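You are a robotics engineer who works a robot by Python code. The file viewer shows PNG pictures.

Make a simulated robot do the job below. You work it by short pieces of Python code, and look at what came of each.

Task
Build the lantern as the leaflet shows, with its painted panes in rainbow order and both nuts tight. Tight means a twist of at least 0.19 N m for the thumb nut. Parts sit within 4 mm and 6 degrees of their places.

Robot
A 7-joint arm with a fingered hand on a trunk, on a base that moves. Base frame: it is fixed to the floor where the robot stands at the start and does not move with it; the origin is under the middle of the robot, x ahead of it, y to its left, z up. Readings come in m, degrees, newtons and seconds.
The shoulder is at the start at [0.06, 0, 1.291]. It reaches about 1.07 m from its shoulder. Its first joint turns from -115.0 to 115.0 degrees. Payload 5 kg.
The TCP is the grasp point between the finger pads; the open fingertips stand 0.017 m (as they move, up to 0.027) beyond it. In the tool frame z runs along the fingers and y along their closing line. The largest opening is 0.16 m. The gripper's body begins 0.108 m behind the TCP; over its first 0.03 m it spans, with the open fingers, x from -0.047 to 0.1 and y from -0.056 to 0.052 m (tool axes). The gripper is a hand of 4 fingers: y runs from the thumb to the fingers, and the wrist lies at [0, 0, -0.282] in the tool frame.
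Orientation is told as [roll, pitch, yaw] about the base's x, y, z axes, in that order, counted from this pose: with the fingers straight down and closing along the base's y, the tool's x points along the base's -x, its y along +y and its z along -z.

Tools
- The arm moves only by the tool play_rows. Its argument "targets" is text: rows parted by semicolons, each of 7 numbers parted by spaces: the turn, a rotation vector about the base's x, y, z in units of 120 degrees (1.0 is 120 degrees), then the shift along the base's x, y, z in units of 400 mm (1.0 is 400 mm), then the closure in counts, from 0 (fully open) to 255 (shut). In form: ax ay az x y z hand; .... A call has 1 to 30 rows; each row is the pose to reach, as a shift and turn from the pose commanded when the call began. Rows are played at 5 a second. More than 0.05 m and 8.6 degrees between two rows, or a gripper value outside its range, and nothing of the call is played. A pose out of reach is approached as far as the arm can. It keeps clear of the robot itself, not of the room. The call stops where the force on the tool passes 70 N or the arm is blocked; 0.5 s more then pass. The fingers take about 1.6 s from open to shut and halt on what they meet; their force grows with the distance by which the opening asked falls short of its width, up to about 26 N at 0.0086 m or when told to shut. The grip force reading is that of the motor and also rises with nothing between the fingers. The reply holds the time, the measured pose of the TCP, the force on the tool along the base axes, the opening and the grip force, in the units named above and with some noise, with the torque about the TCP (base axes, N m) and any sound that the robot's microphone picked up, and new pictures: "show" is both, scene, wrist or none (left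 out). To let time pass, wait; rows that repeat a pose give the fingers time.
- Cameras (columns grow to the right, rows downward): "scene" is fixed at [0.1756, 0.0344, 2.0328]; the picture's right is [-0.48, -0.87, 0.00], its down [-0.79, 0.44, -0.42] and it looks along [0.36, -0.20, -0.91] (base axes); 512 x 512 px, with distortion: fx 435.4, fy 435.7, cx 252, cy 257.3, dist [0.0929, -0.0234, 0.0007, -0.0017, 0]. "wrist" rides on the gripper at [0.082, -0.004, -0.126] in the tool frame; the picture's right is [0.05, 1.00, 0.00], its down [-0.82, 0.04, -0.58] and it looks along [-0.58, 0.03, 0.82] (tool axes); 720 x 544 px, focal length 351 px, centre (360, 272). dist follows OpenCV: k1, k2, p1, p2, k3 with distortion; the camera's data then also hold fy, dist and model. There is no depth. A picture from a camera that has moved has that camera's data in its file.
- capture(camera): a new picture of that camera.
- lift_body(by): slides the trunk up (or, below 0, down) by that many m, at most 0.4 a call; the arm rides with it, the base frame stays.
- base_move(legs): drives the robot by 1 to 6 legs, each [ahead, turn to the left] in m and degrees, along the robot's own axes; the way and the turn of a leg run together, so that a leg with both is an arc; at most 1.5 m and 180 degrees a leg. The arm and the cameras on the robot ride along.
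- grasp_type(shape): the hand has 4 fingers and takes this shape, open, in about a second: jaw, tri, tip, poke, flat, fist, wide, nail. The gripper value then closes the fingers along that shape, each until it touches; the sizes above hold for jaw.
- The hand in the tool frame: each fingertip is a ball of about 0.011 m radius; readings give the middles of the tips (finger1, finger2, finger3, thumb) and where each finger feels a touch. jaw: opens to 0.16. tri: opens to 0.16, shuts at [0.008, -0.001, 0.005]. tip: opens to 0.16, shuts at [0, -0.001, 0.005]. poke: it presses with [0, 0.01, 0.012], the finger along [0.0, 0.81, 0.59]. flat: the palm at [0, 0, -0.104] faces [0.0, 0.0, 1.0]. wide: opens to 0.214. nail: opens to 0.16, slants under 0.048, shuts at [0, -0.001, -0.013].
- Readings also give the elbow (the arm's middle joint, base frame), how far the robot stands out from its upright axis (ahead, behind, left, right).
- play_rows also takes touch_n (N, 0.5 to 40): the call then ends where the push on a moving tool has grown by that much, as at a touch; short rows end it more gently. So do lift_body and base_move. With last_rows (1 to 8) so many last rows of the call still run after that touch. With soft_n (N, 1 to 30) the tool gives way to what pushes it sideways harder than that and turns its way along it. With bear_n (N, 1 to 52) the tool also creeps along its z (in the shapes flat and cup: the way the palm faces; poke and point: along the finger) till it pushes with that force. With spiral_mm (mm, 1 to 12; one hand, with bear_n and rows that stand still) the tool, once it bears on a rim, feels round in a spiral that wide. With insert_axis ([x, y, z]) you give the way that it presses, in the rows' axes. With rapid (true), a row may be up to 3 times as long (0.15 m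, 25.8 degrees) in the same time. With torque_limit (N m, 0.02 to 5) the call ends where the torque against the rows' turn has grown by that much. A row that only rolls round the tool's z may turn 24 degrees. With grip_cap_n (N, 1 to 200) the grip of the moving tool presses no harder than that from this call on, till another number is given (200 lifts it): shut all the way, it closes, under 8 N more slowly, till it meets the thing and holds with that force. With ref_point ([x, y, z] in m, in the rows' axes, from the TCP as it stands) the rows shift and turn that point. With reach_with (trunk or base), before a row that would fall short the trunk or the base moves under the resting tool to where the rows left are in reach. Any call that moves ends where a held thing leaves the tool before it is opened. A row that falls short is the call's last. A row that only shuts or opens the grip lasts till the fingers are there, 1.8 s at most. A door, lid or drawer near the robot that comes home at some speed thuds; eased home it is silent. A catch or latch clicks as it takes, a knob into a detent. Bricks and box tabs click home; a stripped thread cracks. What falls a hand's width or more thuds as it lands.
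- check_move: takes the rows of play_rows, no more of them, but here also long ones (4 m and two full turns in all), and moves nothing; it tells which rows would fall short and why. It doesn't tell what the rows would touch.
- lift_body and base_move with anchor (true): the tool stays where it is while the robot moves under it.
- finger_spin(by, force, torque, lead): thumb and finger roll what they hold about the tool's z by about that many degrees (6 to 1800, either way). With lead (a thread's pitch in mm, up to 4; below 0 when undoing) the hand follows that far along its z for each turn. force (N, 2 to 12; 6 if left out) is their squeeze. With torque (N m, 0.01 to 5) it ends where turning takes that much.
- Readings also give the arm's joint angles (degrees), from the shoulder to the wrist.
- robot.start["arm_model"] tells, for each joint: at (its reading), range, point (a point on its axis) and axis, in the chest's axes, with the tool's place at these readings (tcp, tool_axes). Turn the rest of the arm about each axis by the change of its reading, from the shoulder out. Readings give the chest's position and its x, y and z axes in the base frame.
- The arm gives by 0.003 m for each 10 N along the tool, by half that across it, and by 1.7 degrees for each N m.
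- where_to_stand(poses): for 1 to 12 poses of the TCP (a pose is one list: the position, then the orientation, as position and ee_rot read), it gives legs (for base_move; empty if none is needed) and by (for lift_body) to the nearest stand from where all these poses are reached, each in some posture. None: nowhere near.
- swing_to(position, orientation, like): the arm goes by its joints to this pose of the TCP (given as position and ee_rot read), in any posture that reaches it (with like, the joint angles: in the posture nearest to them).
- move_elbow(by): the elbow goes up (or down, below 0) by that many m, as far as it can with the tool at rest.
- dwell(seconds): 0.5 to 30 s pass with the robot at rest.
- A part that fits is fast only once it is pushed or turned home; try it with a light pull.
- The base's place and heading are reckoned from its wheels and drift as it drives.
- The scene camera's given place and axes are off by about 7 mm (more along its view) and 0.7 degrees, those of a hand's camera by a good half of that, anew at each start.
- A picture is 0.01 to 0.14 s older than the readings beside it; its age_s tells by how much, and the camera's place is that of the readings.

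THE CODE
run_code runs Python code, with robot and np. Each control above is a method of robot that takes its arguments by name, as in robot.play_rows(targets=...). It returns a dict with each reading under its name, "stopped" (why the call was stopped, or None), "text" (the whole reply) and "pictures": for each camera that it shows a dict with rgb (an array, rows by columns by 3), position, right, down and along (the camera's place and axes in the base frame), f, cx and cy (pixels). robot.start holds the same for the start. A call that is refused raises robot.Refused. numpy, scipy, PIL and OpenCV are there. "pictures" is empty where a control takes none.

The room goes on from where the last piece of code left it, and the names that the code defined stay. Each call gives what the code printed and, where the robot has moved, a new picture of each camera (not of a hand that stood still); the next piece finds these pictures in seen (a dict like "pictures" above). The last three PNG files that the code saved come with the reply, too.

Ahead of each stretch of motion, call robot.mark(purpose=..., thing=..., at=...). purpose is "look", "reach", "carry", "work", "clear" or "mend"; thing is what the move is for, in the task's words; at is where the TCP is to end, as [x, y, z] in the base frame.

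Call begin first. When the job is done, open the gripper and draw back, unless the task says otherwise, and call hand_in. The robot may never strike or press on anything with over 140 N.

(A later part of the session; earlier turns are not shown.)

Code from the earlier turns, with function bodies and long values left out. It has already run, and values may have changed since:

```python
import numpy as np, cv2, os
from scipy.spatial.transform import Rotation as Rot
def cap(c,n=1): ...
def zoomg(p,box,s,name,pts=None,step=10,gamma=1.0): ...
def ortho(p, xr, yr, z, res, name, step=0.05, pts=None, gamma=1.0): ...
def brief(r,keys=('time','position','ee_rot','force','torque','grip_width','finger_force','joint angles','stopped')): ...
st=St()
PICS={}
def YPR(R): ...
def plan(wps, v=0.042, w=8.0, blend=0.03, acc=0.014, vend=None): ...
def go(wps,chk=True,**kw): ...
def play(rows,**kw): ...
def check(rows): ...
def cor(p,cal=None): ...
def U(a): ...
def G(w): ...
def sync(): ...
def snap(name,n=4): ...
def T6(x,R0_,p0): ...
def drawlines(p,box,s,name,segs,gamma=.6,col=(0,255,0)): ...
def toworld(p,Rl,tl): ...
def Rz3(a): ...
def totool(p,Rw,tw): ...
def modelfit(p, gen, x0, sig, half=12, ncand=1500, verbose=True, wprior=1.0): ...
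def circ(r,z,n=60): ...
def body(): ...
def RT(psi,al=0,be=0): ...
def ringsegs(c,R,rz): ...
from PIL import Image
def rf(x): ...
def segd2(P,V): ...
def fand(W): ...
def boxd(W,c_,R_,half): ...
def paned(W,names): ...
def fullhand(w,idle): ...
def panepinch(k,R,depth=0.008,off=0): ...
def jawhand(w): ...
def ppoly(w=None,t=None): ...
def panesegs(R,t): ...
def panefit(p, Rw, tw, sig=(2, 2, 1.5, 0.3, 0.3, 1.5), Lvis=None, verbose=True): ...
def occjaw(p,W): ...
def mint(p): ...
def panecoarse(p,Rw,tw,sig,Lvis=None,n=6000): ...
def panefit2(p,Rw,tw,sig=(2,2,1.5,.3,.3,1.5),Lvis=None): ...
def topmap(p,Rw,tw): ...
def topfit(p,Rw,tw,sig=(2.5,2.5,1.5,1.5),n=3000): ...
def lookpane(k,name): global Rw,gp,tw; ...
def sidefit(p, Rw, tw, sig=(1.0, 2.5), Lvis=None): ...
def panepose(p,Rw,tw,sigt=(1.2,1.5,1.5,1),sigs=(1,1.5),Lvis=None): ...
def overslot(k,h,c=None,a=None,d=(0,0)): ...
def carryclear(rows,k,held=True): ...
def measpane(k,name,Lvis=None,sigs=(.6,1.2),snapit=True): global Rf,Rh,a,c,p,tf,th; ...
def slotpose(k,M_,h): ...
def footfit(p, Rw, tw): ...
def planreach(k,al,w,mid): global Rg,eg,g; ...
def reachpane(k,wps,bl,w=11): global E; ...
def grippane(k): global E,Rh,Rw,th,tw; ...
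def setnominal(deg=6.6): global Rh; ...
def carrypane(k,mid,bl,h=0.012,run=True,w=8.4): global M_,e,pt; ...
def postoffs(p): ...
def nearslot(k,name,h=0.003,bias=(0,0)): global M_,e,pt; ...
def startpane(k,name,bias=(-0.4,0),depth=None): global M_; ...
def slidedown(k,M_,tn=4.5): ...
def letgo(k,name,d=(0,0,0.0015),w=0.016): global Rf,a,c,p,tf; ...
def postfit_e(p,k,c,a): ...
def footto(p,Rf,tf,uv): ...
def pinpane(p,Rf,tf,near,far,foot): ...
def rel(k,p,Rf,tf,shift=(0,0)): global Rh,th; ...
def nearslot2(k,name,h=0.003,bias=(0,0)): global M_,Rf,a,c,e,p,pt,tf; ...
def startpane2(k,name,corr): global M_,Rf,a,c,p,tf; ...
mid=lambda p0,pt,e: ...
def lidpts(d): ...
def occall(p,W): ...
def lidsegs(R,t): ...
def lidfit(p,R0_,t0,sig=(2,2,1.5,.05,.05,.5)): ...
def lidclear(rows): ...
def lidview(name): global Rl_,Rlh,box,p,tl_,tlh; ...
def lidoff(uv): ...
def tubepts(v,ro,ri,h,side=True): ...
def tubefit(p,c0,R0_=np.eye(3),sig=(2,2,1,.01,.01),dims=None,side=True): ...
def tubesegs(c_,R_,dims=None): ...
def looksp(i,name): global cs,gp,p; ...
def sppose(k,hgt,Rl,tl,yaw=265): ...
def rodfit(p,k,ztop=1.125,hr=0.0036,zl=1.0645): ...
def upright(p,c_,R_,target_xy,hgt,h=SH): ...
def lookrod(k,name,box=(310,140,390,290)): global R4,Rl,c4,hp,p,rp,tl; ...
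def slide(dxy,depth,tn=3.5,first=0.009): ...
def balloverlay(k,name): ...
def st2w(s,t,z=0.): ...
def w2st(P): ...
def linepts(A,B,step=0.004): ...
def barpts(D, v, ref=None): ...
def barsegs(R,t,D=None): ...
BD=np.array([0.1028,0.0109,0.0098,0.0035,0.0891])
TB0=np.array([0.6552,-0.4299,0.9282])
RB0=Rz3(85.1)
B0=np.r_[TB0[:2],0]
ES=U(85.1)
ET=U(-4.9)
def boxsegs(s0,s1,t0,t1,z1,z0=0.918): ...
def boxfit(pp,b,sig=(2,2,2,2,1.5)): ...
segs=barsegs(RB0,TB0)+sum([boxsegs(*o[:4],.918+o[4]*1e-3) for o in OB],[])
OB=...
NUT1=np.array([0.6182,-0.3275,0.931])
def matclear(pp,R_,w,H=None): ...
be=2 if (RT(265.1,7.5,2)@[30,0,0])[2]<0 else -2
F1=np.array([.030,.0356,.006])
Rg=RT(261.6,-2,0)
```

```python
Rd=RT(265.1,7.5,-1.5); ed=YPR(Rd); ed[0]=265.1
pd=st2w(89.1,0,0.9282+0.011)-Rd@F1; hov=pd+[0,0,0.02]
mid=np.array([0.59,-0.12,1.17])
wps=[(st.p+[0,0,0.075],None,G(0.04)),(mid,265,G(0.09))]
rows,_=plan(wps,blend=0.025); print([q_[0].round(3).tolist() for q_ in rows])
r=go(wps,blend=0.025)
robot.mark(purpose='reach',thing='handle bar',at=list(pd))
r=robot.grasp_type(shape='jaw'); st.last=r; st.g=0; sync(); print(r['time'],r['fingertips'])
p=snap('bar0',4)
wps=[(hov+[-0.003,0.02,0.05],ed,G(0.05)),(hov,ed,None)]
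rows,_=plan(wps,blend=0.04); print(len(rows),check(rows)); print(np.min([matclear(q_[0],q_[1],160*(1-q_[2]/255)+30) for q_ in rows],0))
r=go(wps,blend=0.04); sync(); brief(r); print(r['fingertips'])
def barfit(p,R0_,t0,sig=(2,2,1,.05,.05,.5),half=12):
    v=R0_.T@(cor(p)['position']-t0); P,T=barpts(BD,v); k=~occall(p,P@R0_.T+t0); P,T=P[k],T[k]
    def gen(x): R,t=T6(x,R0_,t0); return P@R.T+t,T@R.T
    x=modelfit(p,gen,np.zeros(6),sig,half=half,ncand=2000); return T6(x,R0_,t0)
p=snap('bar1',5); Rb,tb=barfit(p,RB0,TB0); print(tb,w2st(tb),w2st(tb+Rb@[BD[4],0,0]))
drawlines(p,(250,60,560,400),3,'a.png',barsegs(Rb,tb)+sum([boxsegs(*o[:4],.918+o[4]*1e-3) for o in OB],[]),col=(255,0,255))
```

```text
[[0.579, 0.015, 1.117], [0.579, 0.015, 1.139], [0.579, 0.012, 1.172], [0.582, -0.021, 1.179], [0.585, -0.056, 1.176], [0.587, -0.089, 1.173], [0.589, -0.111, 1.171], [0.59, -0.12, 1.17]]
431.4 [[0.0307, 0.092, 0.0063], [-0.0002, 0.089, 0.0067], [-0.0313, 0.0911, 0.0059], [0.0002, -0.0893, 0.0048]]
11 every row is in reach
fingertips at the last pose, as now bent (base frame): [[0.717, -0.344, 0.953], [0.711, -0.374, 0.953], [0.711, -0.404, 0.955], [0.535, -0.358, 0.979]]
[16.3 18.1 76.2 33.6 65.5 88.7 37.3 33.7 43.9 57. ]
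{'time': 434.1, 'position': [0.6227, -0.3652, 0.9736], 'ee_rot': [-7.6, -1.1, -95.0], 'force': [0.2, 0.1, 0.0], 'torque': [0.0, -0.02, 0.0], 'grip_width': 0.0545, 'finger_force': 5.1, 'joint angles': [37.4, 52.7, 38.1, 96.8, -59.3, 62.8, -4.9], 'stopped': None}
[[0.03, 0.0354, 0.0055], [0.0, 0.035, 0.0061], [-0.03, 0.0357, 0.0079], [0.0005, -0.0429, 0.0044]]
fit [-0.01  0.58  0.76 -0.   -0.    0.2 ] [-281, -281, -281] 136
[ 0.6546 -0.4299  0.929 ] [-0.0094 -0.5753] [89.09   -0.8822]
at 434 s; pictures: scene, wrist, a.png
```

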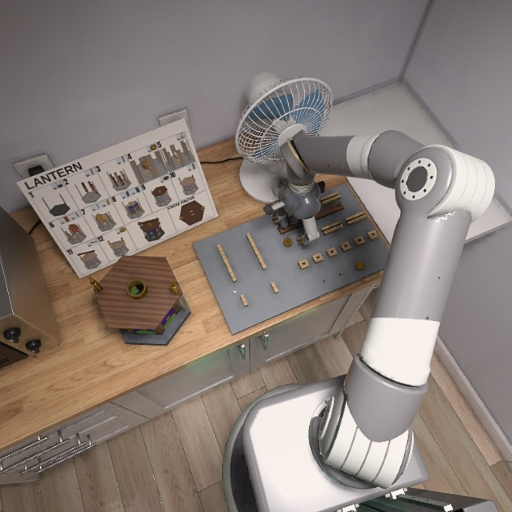

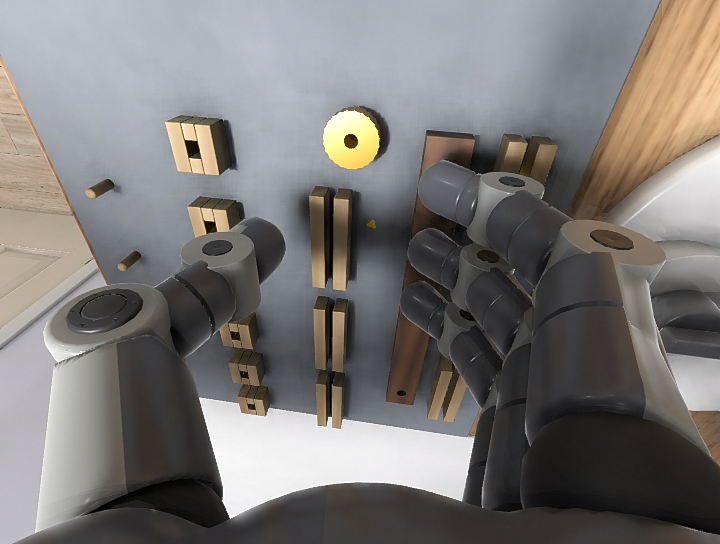

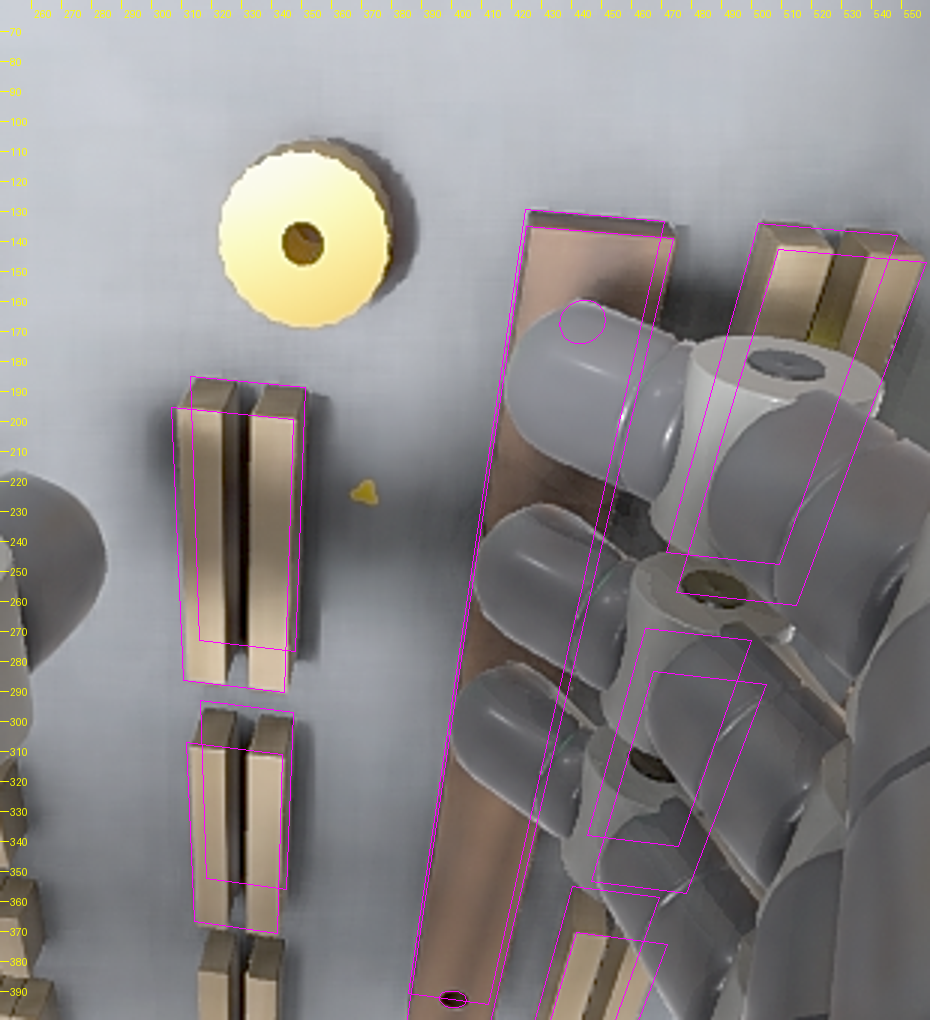

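```python
hole=tb+Rb@[BD[4],0,0]; pd=hole+[0,0,0.011]-Rd@(F1+[-0.0012,0,0]); print(pd,st.p)
dz=st.p[2]-pd[2]
rows=[(pd+[0,0,z_],Rd,st.g) for z_ in (dz-0.005,dz-0.010,0.008,0.005,0.002,-0.001,-0.003)]
r=play(rows,touch_n=2.5); sync(); print(r['text'])
p=snap('bar2',5); Rb,tb=barfit(p,RB0,TB0); print(tb,w2st(tb)); hl=p['Rt'].T@(tb+Rb@[BD[4],0,0]-p['tcp']); print('hole in tool',hl*1e3,'ball1 above top',(p['Rt']@np.array(r['fingertips'][0])+p['tcp'])[2]-tb[2])
```

```text
[ 0.6251 -0.3665  0.9513] [ 0.6238 -0.3662  0.9724]
time: 435.9
position: [0.6267, -0.366, 0.9562]
ee_rot: [-7.7, -1.5, -94.9]
force: [0.0, 0.2, 1.6]
torque: [0.07, -0.08, 0.01]
grip_width: 0.0516
finger_force: 0.0
shape: jaw
fingertips: [[0.03, 0.0354, 0.0055], [0.0006, 0.0353, 0.0052], [-0.0297, 0.0347, 0.0067], [0.0001, -0.0372, 0.0041]]
touch: [[0.0366, 0.0341, 0.0182], -, -, -]
joint angles: [36.2, 54.5, 36.7, 95.8, -60.0, 61.6, -3.9]
elbow: [0.3644, -0.3777, 1.4907]
joints allow a turn about the tool's z of: [280.0, -170.0]
trunk travel left (down, up): [-0.904, 0.086]
robot x, y, heading: [0.074, -0.1222, -13.4]
stands out: [0.692, 0.302, 0.345, 0.345]
chest position: [0.0719, -0.1238, 1.2942]
chest axes: [[0.973, -0.2308, 0.0], [0.2308, 0.973, 0.0], [0.0, 0.0, 1.0]]
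stopped in row 6: the force on the tool changed by as much as was asked; the commanded pose now lies on the row's line, as far along as the tool got
fit [ 0.37  1.98  0.53 -0.   -0.    0.13] [-269, -269, -269] 136
[ 0.6533 -0.4294  0.9287] [ 0.369 -1.979]
hole in tool [30.3226 35.8131 21.4259] ball1 above top 0.015849681170318708
at 436 s; pictures: scene, wrist
```

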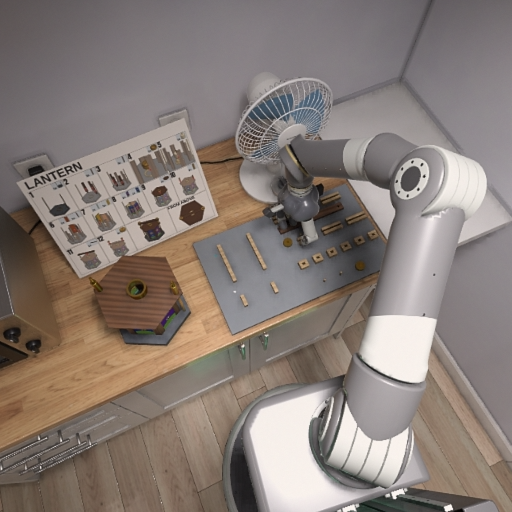

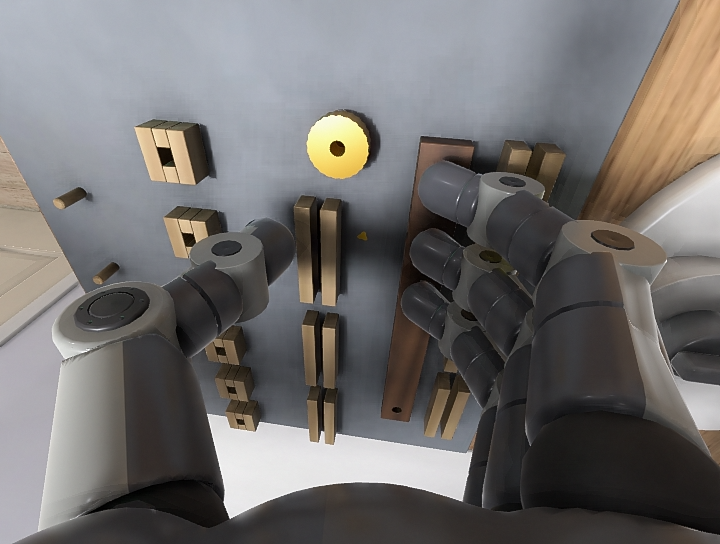

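```python
NCv=np.array([35.35,34.1,21.3])*1e-3
hole=tb+Rb@[BD[4],0,0]; Rk=RT(265.1,7.5,-16); tgt=hole-ES*0.0008
print('corner now',w2st(st.p+st.R@NCv),(st.p+st.R@NCv)[2],'target',w2st(tgt),tgt[2])
c0_=st.p+st.R@NCv; rows=[]
for f,dz in((.12,.002),(.42,.003),(.78,.003),(1,.003),(1,.0015),(1,0),(1,-.0015),(1,-.003),(1,-.004)):
    R_=RT(265.1,7.5,-1.5-14.5*f); pp=c0_+(tgt-c0_)*f+[0,0,dz]; rows.append((pp-R_@NCv,R_,st.g))
print(check(rows)); print(np.min([matclear(q_[0],q_[1],50) for q_ in rows],0))
robot.mark(purpose='reach',thing='handle bar',at=list(rows[-3][0]))
r=play(rows[:4]); 
r=play(rows[4:],touch_n=1.5); sync(); print(r['time'],r['force'],r.get('touch'),r['fingertips'],r['stopped'])
p=snap('bar3',5); Rb,tb=barfit(p,RB0,TB0); hole=tb+Rb@[BD[4],0,0]; cn=p['tcp']+p['Rt']@NCv; print('corner-hole',w2st(cn)-w2st(hole),(cn-hole)[2]*1e3)
```

```text
corner now [94.506  -3.8539] 0.9289542486685984 target [88.6688 -2.179 ] 0.9287409590336357
every row is in reach
fingertips at the last pose, as now bent (base frame): [[0.664, -0.342, 0.94], [0.662, -0.37, 0.948], [0.659, -0.399, 0.957], [0.59, -0.361, 0.96]]
[10.2 18.7 75.6 15.4 51.  85.4 35.6 32.1 25.4 56.2]
438.6 [0.5, 1.0, 1.4] [[0.0339, 0.0362, 0.0185], None, None, None] [[0.03, 0.0354, 0.0055], [0.0006, 0.0353, 0.0052], [-0.0297, 0.0347, 0.0067], [0.0001, -0.0372, 0.0041]] stopped in row 4: the force on the tool changed by as much as was asked; the commanded pose now lies on the row's line, as far along as the tool got
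fit [-0.06  0.73  1.63 -0.    0.01 -0.11] [-248, -248, -248] 142
corner-hole [-0.0764  0.3676] -0.5618118470853695
at 439 s; pictures: scene, wrist
```

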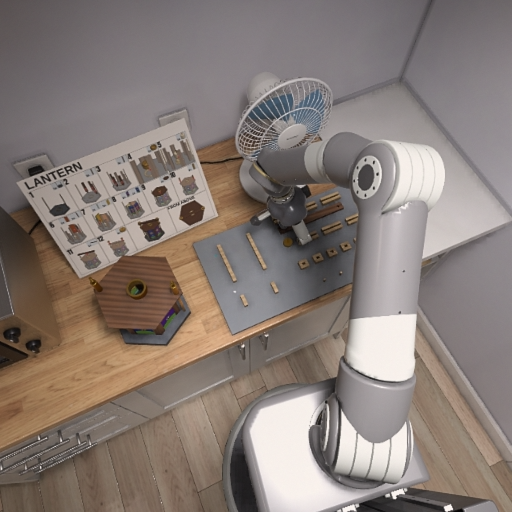

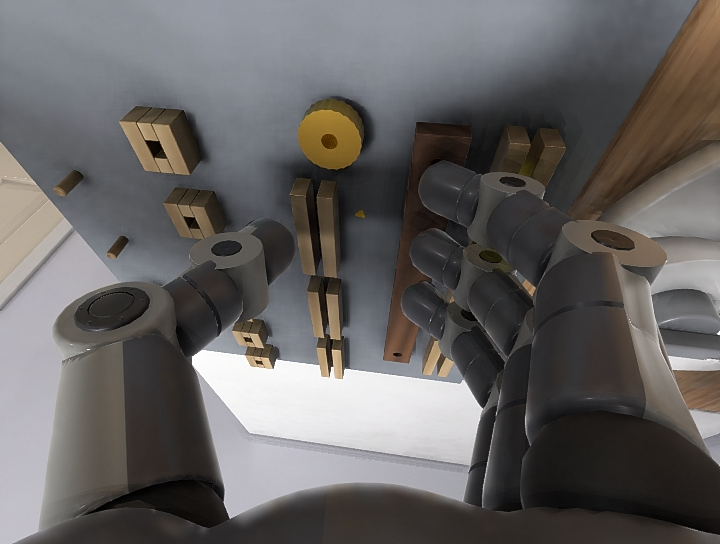

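```python
p0=st.p.copy(); R_=st.R.copy(); D=ES*0.074+ET*0.0165
ss=np.cumsum([2,4,6,8,10,10,10,9,7,5,3])/74.
rows=[(p0+D*f-[0,0,0.0004],R_,st.g) for f in ss]; print(np.min([matclear(q_[0],q_[1],50) for q_ in rows],0))
robot.mark(purpose='work',thing='handle bar',at=list(p0+D*1.13))
r=play(rows,bear_n=3); sync(); print(r['time'],r['force'],r.get('touch'),r['fingertips'],r['stopped'],((st.p-p0)*1e3).round(1)); print(r['text'].split('\n')[-1])
p=snap('bar4',5); cn=p['tcp']+p['Rt']@NCv; print(w2st(cn),cn[2])
Rb=Rz3(85.1-4); tb=np.r_[cn[:2],0.929]-Rb@[BD[4]+0.003,0,0]; Rb,tb=barfit(p,Rb,tb,sig=(3,2,1,.05,.05,2),half=20); hole=tb+Rb@[BD[4],0,0]; print('hole',w2st(hole),'az',np.degrees(np.arctan2(Rb[1,0],Rb[0,0])))
drawlines(p,(250,40,580,400),3,'a.png',barsegs(Rb,tb)+sum([boxsegs(*o[:4],.918+o[4]*1e-3) for o in OB],[]),col=(255,0,255))
```

```text
[10.3 26.  81.8 19.1 59.3 17.1 39.2 37.8 20.1 59.6]
441.2 [-1.9, -2.6, 10.4] [[0.0312, 0.0368, 0.0185], None, None, None] [[0.03, 0.0354, 0.0055], [0.0006, 0.0353, 0.0052], [-0.0297, 0.0347, 0.0067], [0.0001, -0.0372, 0.0041]] None [20.9 69.7 -2.4]
chest axes: [[0.973, -0.2307, 0.0008], [0.2307, 0.973, 0.0002], [-0.0008, 0.0, 1.0]]
[160.1882  15.1689] 0.9272392139610882
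fit [ 1.24 -1.25 -0.27 -0.    0.    1.21] [-204, -204, -204] 133
hole [158.4531  14.4111] az 82.31044520542605
at 441 s; pictures: scene, wrist, a.png
```

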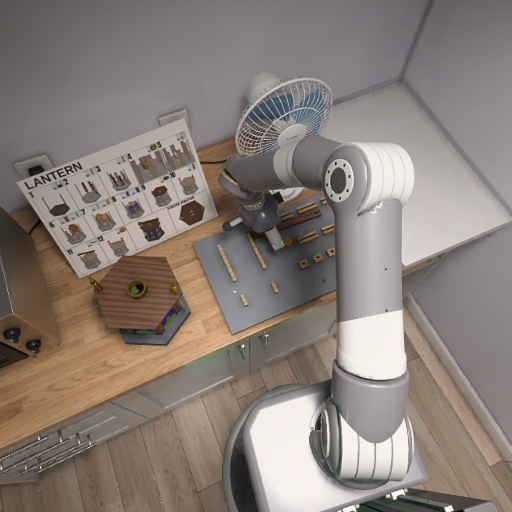

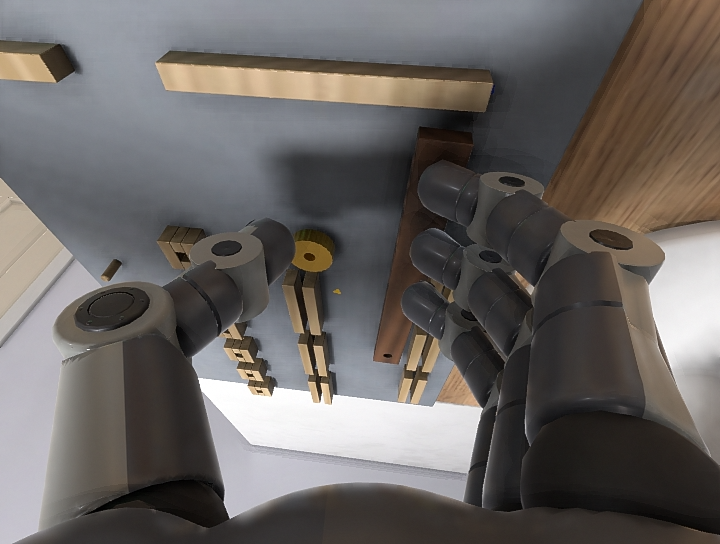

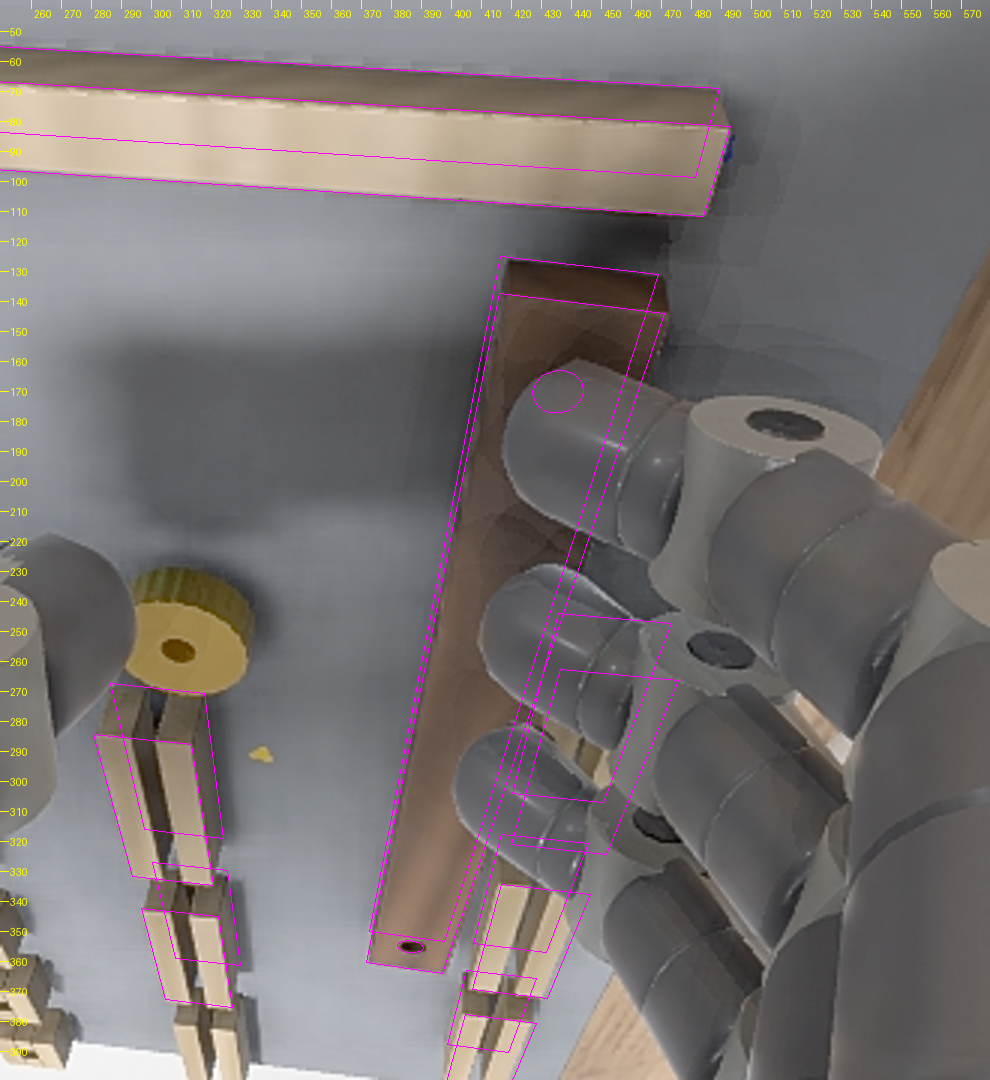

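```python
p0=st.p.copy(); R_=st.R.copy(); D=ES*0.0115+ET*0.002
rows=[(p0+D*f+[0,0,dz],R_,st.g) for f,dz in((.15,.0008),(.45,.0012),(.8,.0012),(1,.0012))]
r=play(rows); sync(); print(r['time'],r['force'],r.get('touch'),r['stopped'],((st.p-p0)*1e3).round(1))
p=snap('bar5',5); Rb,tb=barfit(p,Rb,tb+(st.p-p0)*[1,1,0],sig=(2,2,1,.05,.05,1),half=14); hole=tb+Rb@[BD[4],0,0]; print('hole',w2st(hole),hole[2],'az',np.degrees(np.arctan2(Rb[1,0],Rb[0,0])),'slat',boxfit(p,(184.5,195,-92,27.5,10.5),(1.5,1.5,1.5,1.5,.7)))
drawlines(p,(330,40,520,400),3,'a.png',barsegs(Rb,tb)+sum([boxsegs(*o[:4],.918+o[4]*1e-3) for o in OB],[]),col=(255,0,255)); zoomg(p,(390,70,520,200),7,'b.png',gamma=.5)
```

```text
442.5 [-1.7, -2.4, 9.2] [[0.0318, 0.0376, 0.018], None, None, None] None [1.9 8.  1.4]
fit [ 0.1   2.31  1.19  0.    0.   -2.67] [-171, -167, -165] 142
hole [166.4835  17.4147] 0.9299142482228819 az 79.63922015487687 slat [182.4355 192.5313 -94.3604  27.6191  11.2575]
at 442 s; pictures: scene, wrist, a.png, b.png
```

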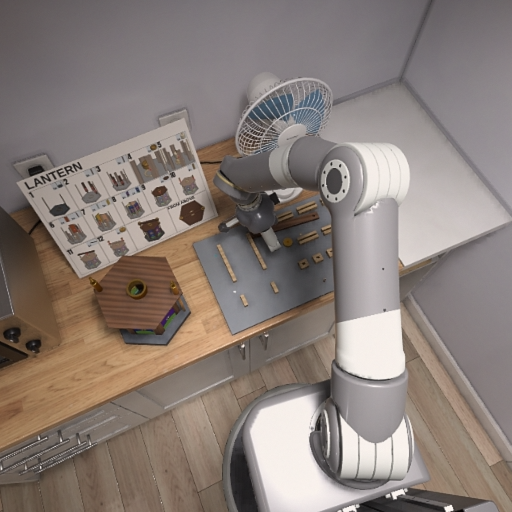

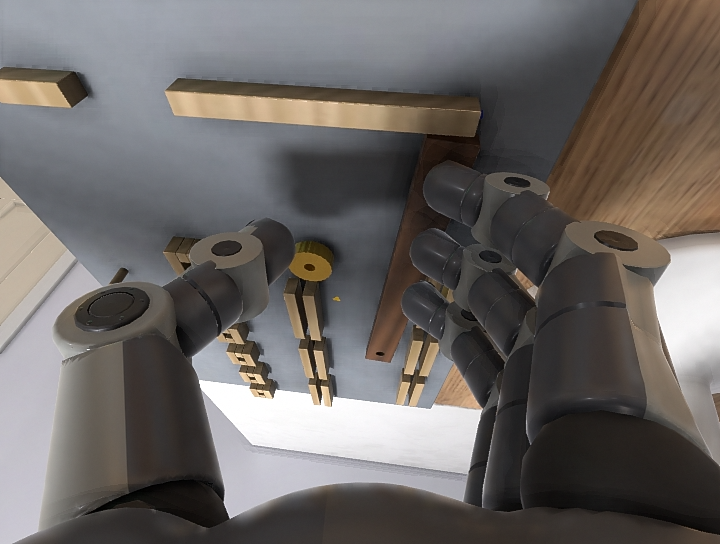

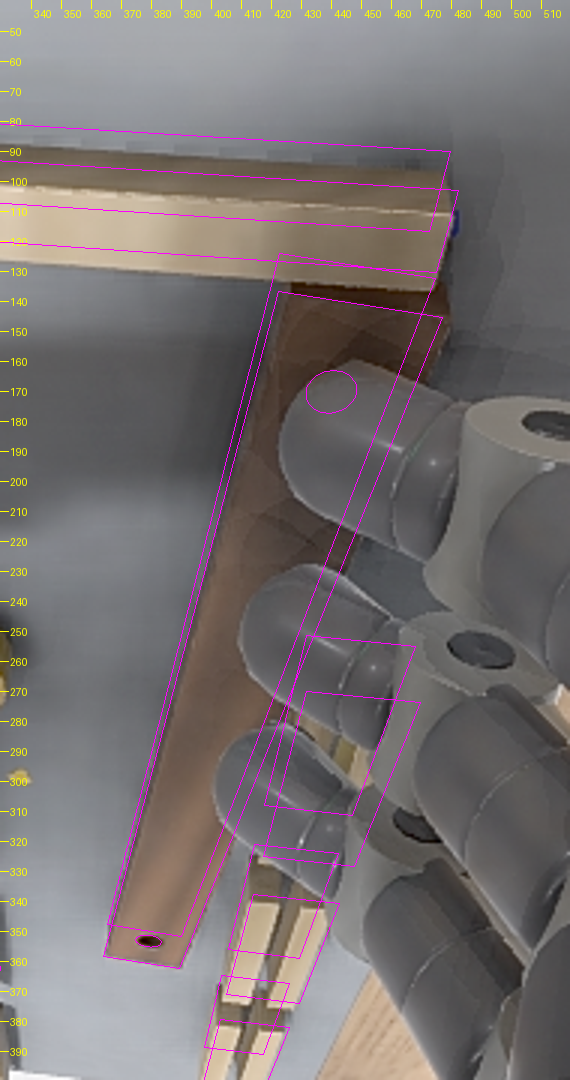

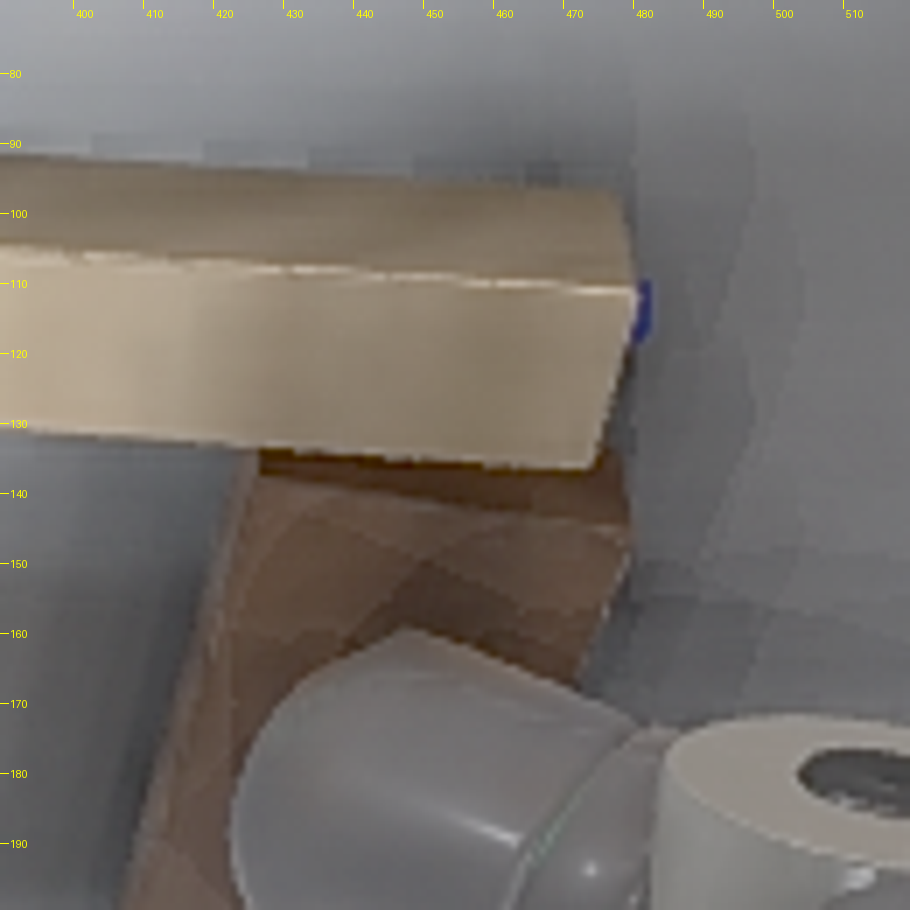

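```python
endp=st2w(182.3-1.0,20.0,0.918); azb=79.3
Rg=RT(180+azb,-1,0); eg=YPR(Rg); eg[0]=180+azb
gp=endp-U(azb)*0.03275+[0,0,0.0215]+Rg@[0,0.001,0]; print(w2st(gp),gp,matclear(gp-[0,0,.0031]-U(azb)*.00125,Rg,32),matclear(gp-[0,0,.0031]-U(azb)*.00125,Rg,18))
hov=gp+[0,0,0.016]
wps=[(st.p+[0,0,0.009],None,None),(hov+[0,0,0.002],eg,G(0.033)),(hov,eg,None)]
rows,_=plan(wps,blend=0.006,v=0.03,w=6); print(len(rows),check(rows))
for q_ in rows: print([round((q_[0]+q_[1]@np.array([x_,160e-3*(1-q_[2]/255)/2+.0106,.0213]))[2]*1e3-928.2,1) for x_ in(.036,0,-.036)],end=' ')
robot.mark(purpose='reach',thing='handle bar',at=list(gp))
r=go(wps,blend=0.006,v=0.03,w=6); sync(); brief(r); print(r['fingertips'],r.get('touch'))
p=snap('bar6',5); Rb=Rz3(azb); tb=endp-Rb@[BD[0],0,0]+[0,0,.0102]; Rb,tb=barfit(p,Rb,tb,sig=(2,2,1,.05,.05,1),half=14); Rl,tl=totool(p,Rb,tb)
print('end in tool',(tl+Rl@[BD[0],0,0])*1e3,'dir',Rl[:,0],'az',np.degrees(np.arctan2(Rb[1,0],Rb[0,0])),'hole',w2st(tb+Rb@[BD[4],0,0]),tb[2])
drawlines(p,(260,100,500,440),3,'a.png',barsegs(Rb,tb)+sum([boxsegs(*o[:4],.918+o[4]*1e-3) for o in OB],[]),col=(255,0,255))
```

```text
[148.6166  17.6851] [ 0.6855 -0.2833  0.9395] [  0.7  78.2 155.7  72.7 140.   11.6  76.4 104.   31.7  49.8] [  1.4  78.1 155.7  73.6 136.6   5.3  78.4 105.3  33.5  49.8]
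5 every row is in reach
fingertips at the last pose, as now bent (base frame): [[0.728, -0.255, 0.946], [0.722, -0.285, 0.946], [0.715, -0.314, 0.946], [0.649, -0.272, 0.947]]
[np.float64(8.1), np.float64(17.4), np.float64(26.7)] [np.float64(8.7), np.float64(15.5), np.float64(22.2)] [np.float64(8.6), np.float64(12.3), np.float64(16.0)] [np.float64(8.5), np.float64(9.6), np.float64(10.7)] [np.float64(6.5), np.float64(6.5), np.float64(6.5)] {'time': 444.0, 'position': [0.6861, -0.2795, 0.9509], 'ee_rot': [0.4, -0.2, -100.2], 'force': [-0.3, 0.2, -0.3], 'torque': [-0.02, 0.0, 0.02], 'grip_width': 0.0329, 'finger_force': 0.1, 'joint angles': [28.1, 54.3, 37.0, 97.3, -58.5, 51.2, 14.6], 'stopped': None}
[[0.0293, 0.0269, 0.0074], [0.0002, 0.0267, 0.007], [-0.0292, 0.027, 0.0057], [0.0006, -0.0289, 0.0036]] None
fit [ 3.33  0.11  1.32  0.    0.01 -0.3 ] [-348, -348, -348] 182
end in tool [32.5003 -0.6598 21.6216] dir [ 0.9999  0.015  -0.0055] az 79.00204098942237 hole [170.9477  19.3042] 0.929515379266492
at 444 s; pictures: scene, wrist, a.png
```

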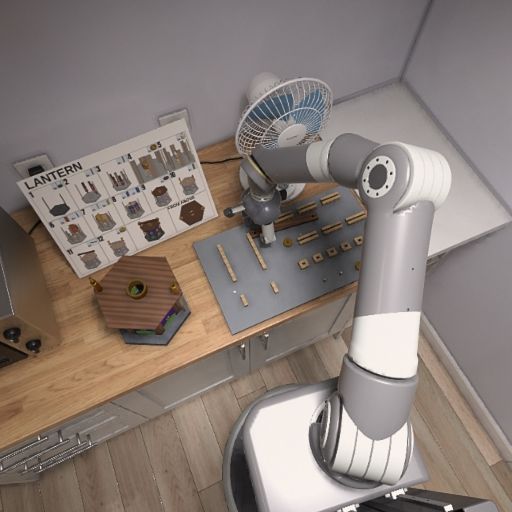

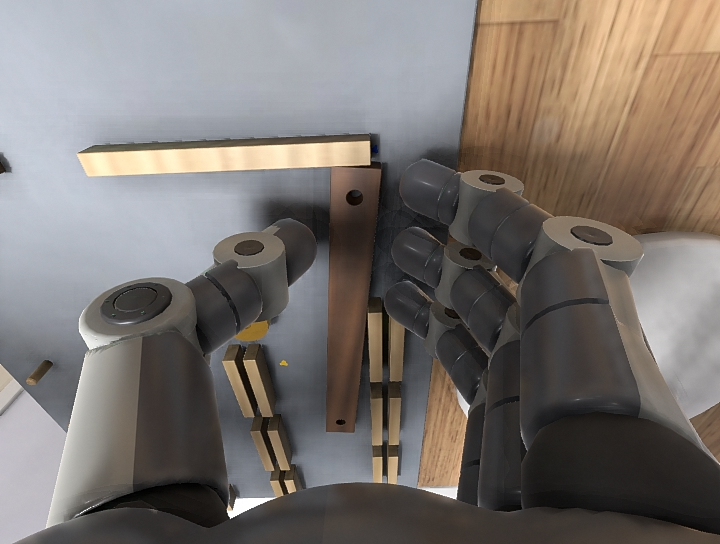

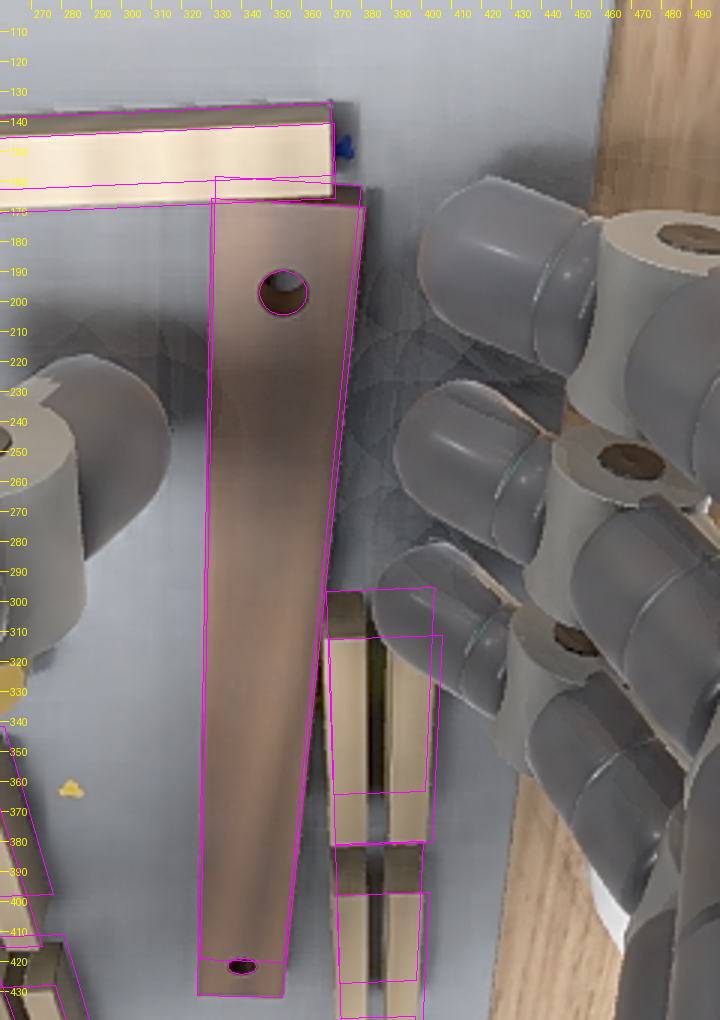

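```python
Rg=RT(180+79.0,-1,0); endp=tb+Rb@[BD[0],0,0]
gp=endp-U(79.0)*0.0338+Rg@[0,0.001,0]; gp[2]=tb[2]-0.0098+0.0215; print((gp-st.p)*1e3)
rows=[(gp+[0,0,z_],Rg,G(0.031)) for z_ in(0.008,0.005,0.002,0,-0.002,-0.004)]
r=play(rows,touch_n=2.5); sync(); print(r['time'],r['force'],r.get('touch'),r['fingertips'],r['stopped'])
p=snap('bar7',5); Rb,tb=barfit(p,Rb,tb,sig=(2,2,1,.05,.05,1),half=14); Rl,tl=totool(p,Rb,tb)
print('end in tool',(tl+Rl@[BD[0],0,0])*1e3,'dir',Rl[:,0])
```

```text
[ -0.2803  -1.4096 -10.0924]
445.6 [-0.8, -1.0, 1.1] [None, None, None, [-0.0019, -0.0324, 0.0182]] [[0.0299, 0.027, 0.0062], [0.0002, 0.0267, 0.007], [-0.0296, 0.0254, 0.0058], [-0.0002, -0.0279, 0.0038]] stopped in row 6: the force on the tool changed by as much as was asked; the commanded pose now lies on the row's line, as far along as the tool got
fit [ 0.32 -0.49 -0.99  0.   -0.02  0.11] [-342, -342, -342] 182
end in tool [34.5063  0.2025 12.6481] dir [1.     0.0057 0.0025]
at 446 s; pictures: scene, wrist
```

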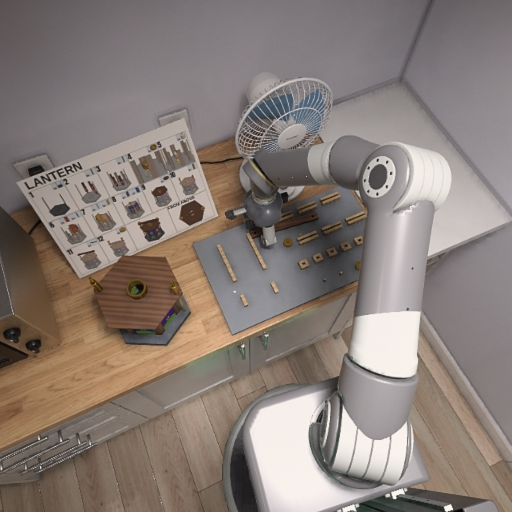

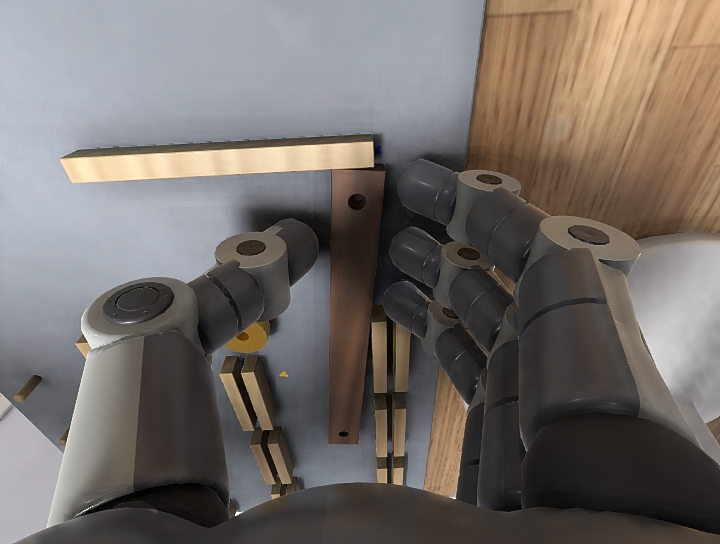

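```python
R_=st.R@Rot.from_euler('x',0.8,degrees=True).as_matrix(); p0=st.p-[0,0,0.0004]
r=play([(p0,R_,255)]*2,bear_n=3,grip_cap_n=8); sync(); print(r['text'])
p=snap('bar8',5); Rb,tb=barfit(p,Rb,tb,sig=(2,2,1,3,.5,1),half=14); Rl,tl=totool(p,Rb,tb)
print('end in tool',(tl+Rl@[BD[0],0,0])*1e3,'dir',Rl[:,0],'normal',Rb[:,2])
drawlines(p,(260,140,460,460),3,'a.png',barsegs(Rb,tb),col=(255,0,255))
```

```text
time: 446.5
position: [0.686, -0.2791, 0.9415]
ee_rot: [0.2, 0.2, -101.1]
force: [0.8, -1.1, 1.6]
torque: [0.02, 0.0, -0.04]
grip_width: 0.0144
finger_force: 5.7
shape: jaw
fingertips: [[0.0297, 0.0185, 0.0071], [-0.0004, 0.0192, 0.0068], [-0.0298, 0.0175, 0.007], [-0.0003, -0.0233, 0.0046]]
touch: [[0.0304, 0.0091, 0.0098], [-0.0005, 0.0087, 0.0104], [-0.0302, 0.0083, 0.0098], [-0.0006, -0.0156, 0.0107]]
joint angles: [28.1, 55.3, 36.5, 96.9, -58.2, 50.4, 15.2]
elbow: [0.3968, -0.3429, 1.4862]
joints allow a turn about the tool's z of: [250.0, -190.0]
trunk travel left (down, up): [-0.904, 0.086]
robot x, y, heading: [0.074, -0.1222, -13.4]
stands out: [0.703, 0.302, 0.345, 0.345]
chest position: [0.0717, -0.125, 1.2945]
chest axes: [[0.973, -0.2308, 0.0], [0.2308, 0.973, 0.0], [0.0, 0.0, 1.0]]
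fit [-0.6   1.73  0.84  0.18  0.09 -0.35] [-305, -305, -305] 167
end in tool [33.3019 -1.7929 13.3527] dir [1.     0.0013 0.0066] normal [0.0034 0.0008 1.    ]
at 446 s; pictures: scene, wrist, a.png
```

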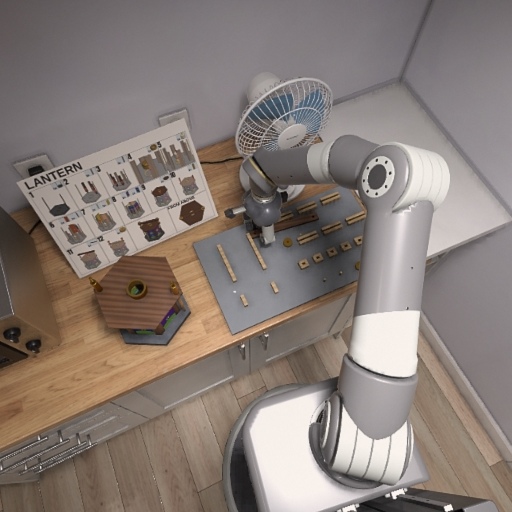

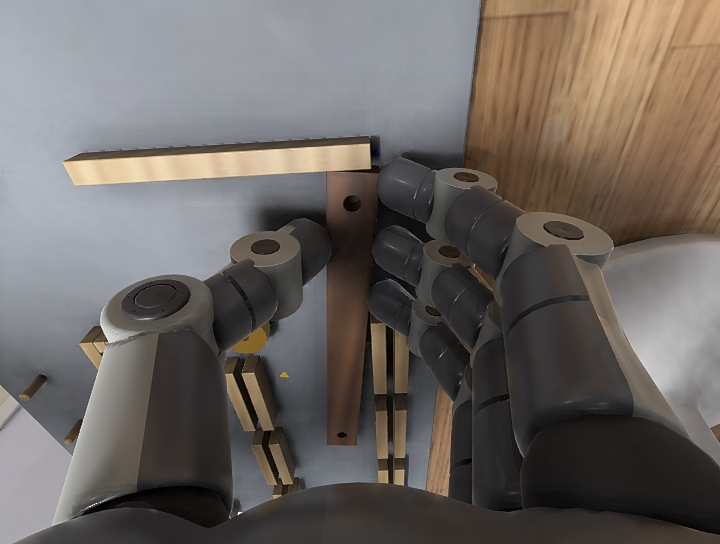

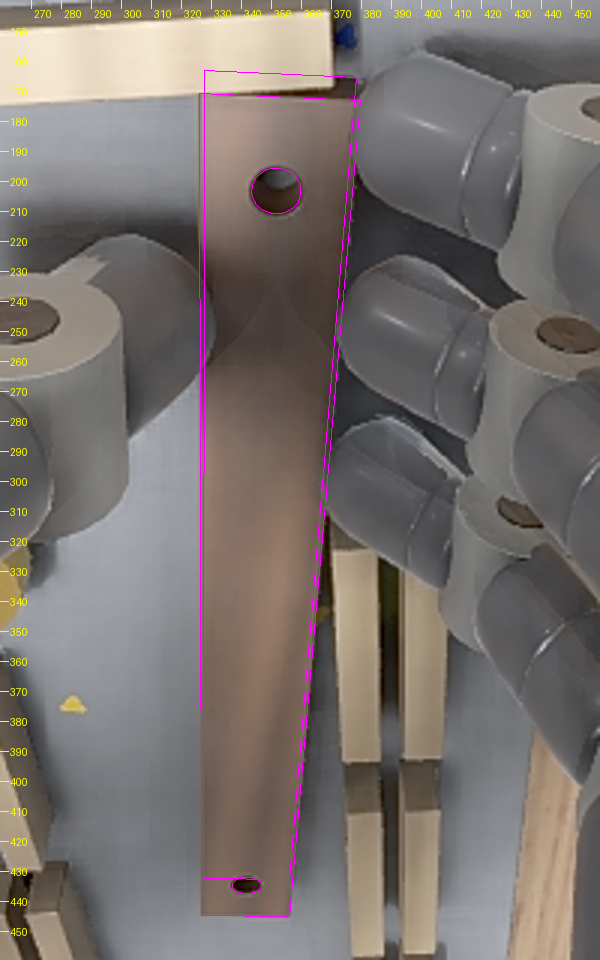

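```python
robot.mark(purpose='carry',thing='handle bar',at=[0.6645,0.150,1.14])
p0=st.p.copy(); R_=st.R.copy(); r=play([(p0+[0,0,z_]-U(79)*0.0004,R_,255) for z_ in(0.002,0.006,0.012,0.018)],grip_cap_n=9); sync(); print(r['time'],r['force'],r['finger_force'],r.get('touch'),r['fingertips'],r['stopped'])
p=snap('bar9',5); Rw,tw=toworld(p,Rl,tl); Rb,tb=barfit(p,Rw,tw,sig=(1.5,1.5,3,4,2,1),half=14); Rl,tl=totool(p,Rb,tb)
print('end in tool',(tl+Rl@[BD[0],0,0])*1e3,'dir',Rl[:,0],'normal',Rb[:,2],tb)
drawlines(p,(260,140,460,460),3,'a.png',barsegs(Rb,tb),col=(255,0,255))
```

```text
447.8 [-0.3, -0.2, -0.5] 0.0 None [[0.0304, 0.0116, 0.0058], [-0.0001, 0.0101, 0.0067], [-0.0294, 0.0114, 0.0065], [0.0003, -0.015, 0.004]] stopped in row 4: the held thing left the tool; the commanded pose is now the measured one
fit [-0.39  1.66 -6.72  1.36 -1.64  0.96] [-201, -201, -186] 147
end in tool [32.8381 -5.1748 17.0898] dir [ 0.9996 -0.0149 -0.0223] normal [ 0.0224 -0.0315  0.9993] [ 0.6688 -0.3485  0.9317]
at 448 s; pictures: scene, wrist, a.png
```

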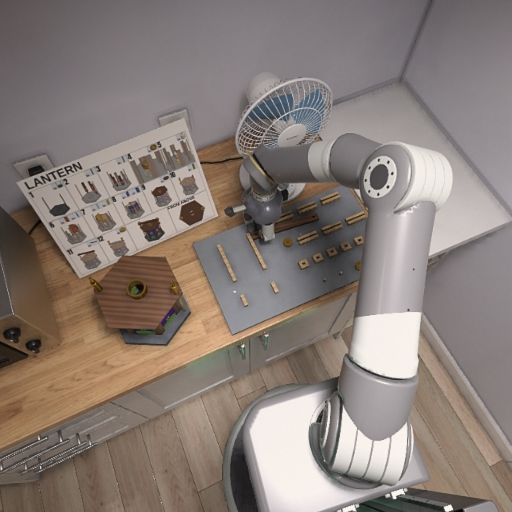

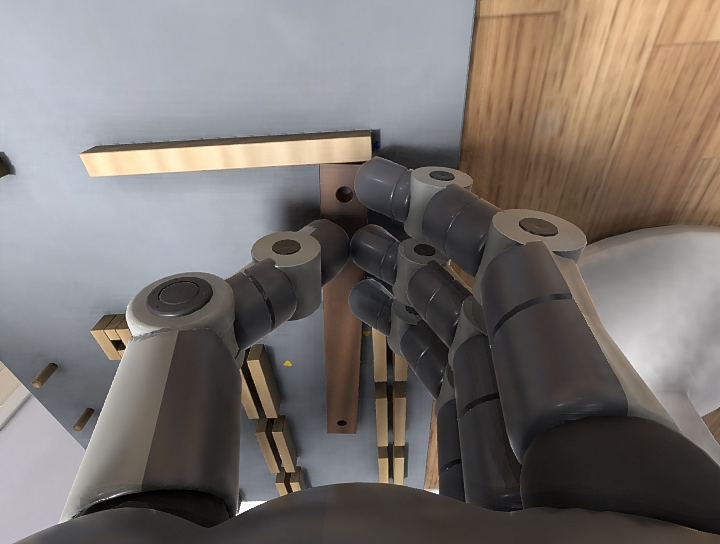

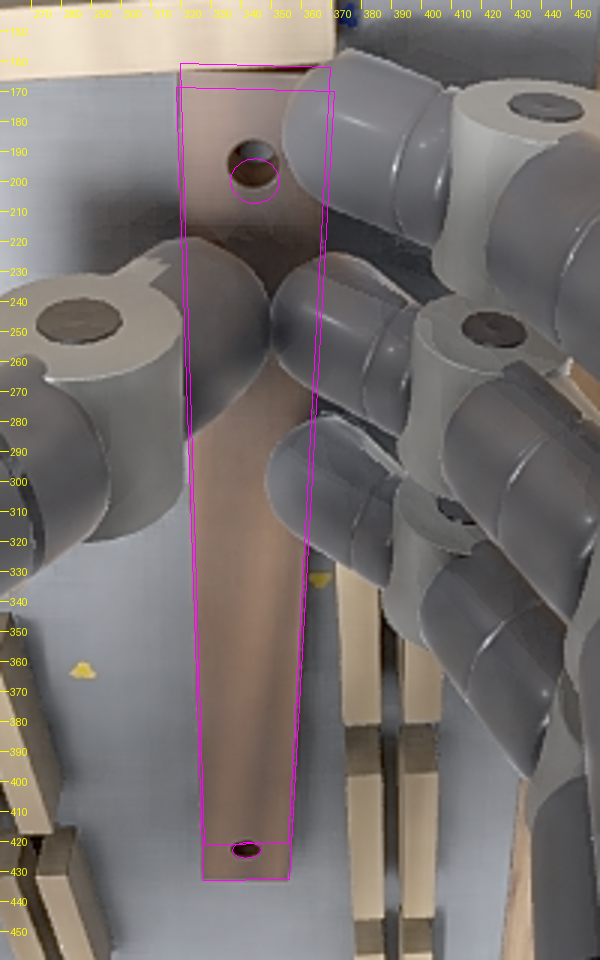

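```python
Rb=Rz3(80.5); tb=st2w(81,9,0.9285); Rb,tb=barfit(p,Rb,tb,sig=(2,3,1,.05,.05,1.5),half=16); print('az',np.degrees(np.arctan2(Rb[1,0],Rb[0,0])),'hole',w2st(tb+Rb@[BD[4],0,0]),'centre',w2st(tb),tb[2],'slat',boxfit(p,(184.5,195,-92,27.5,10.5),(1.5,1.5,1.5,1.5,.7)))
for k in ('sp2r','sp2c','sp2a','bar0'):
    print(k,'slat2',boxfit(PICS[k],(277,287,-92,27.5,10.5),(5,5,2,2,.7)).round(1))
ims=[]
for k,z_ in(('bar6',0.93),('bar1',0.93),('bar0',0.93)):
    ortho(cor(PICS[k]),(0.64,0.90),(-0.50,-0.20),z_,0.0005,'t.png',step=0.02,gamma=1.3); ims.append(np.array(Image.open('t.png')))
Image.fromarray(np.hstack(ims)).save('a.png'); Image.fromarray(PICS['bar0']['rgb']).save('b.png')
s_=cap('scene',5); zoomg(s_,(225,130,325,220),9,'c.png',gamma=1.2)
```

```text
fit [ 1.94  2.81  0.91 -0.    0.   -0.65] [-244, -244, -244] 151
az 79.84896705870621 hole [171.8853  14.5122] centre [83.1592  6.3578] 0.9294089633961511 slat [186.1952 196.1438 -94.0764  27.3842  11.096 ]
sp2r slat2 [283.5 284.2 -93.4  22.4  10.1]
sp2c slat2 [ 274.5  288.2 -100.8   21.4   10.2]
sp2a slat2 [274.  288.5 -89.7  27.1  10.7]
bar0 slat2 [285.1 285.5 -92.3  28.6  10.5]
at 448 s; pictures: a.png, b.png, c.png
```

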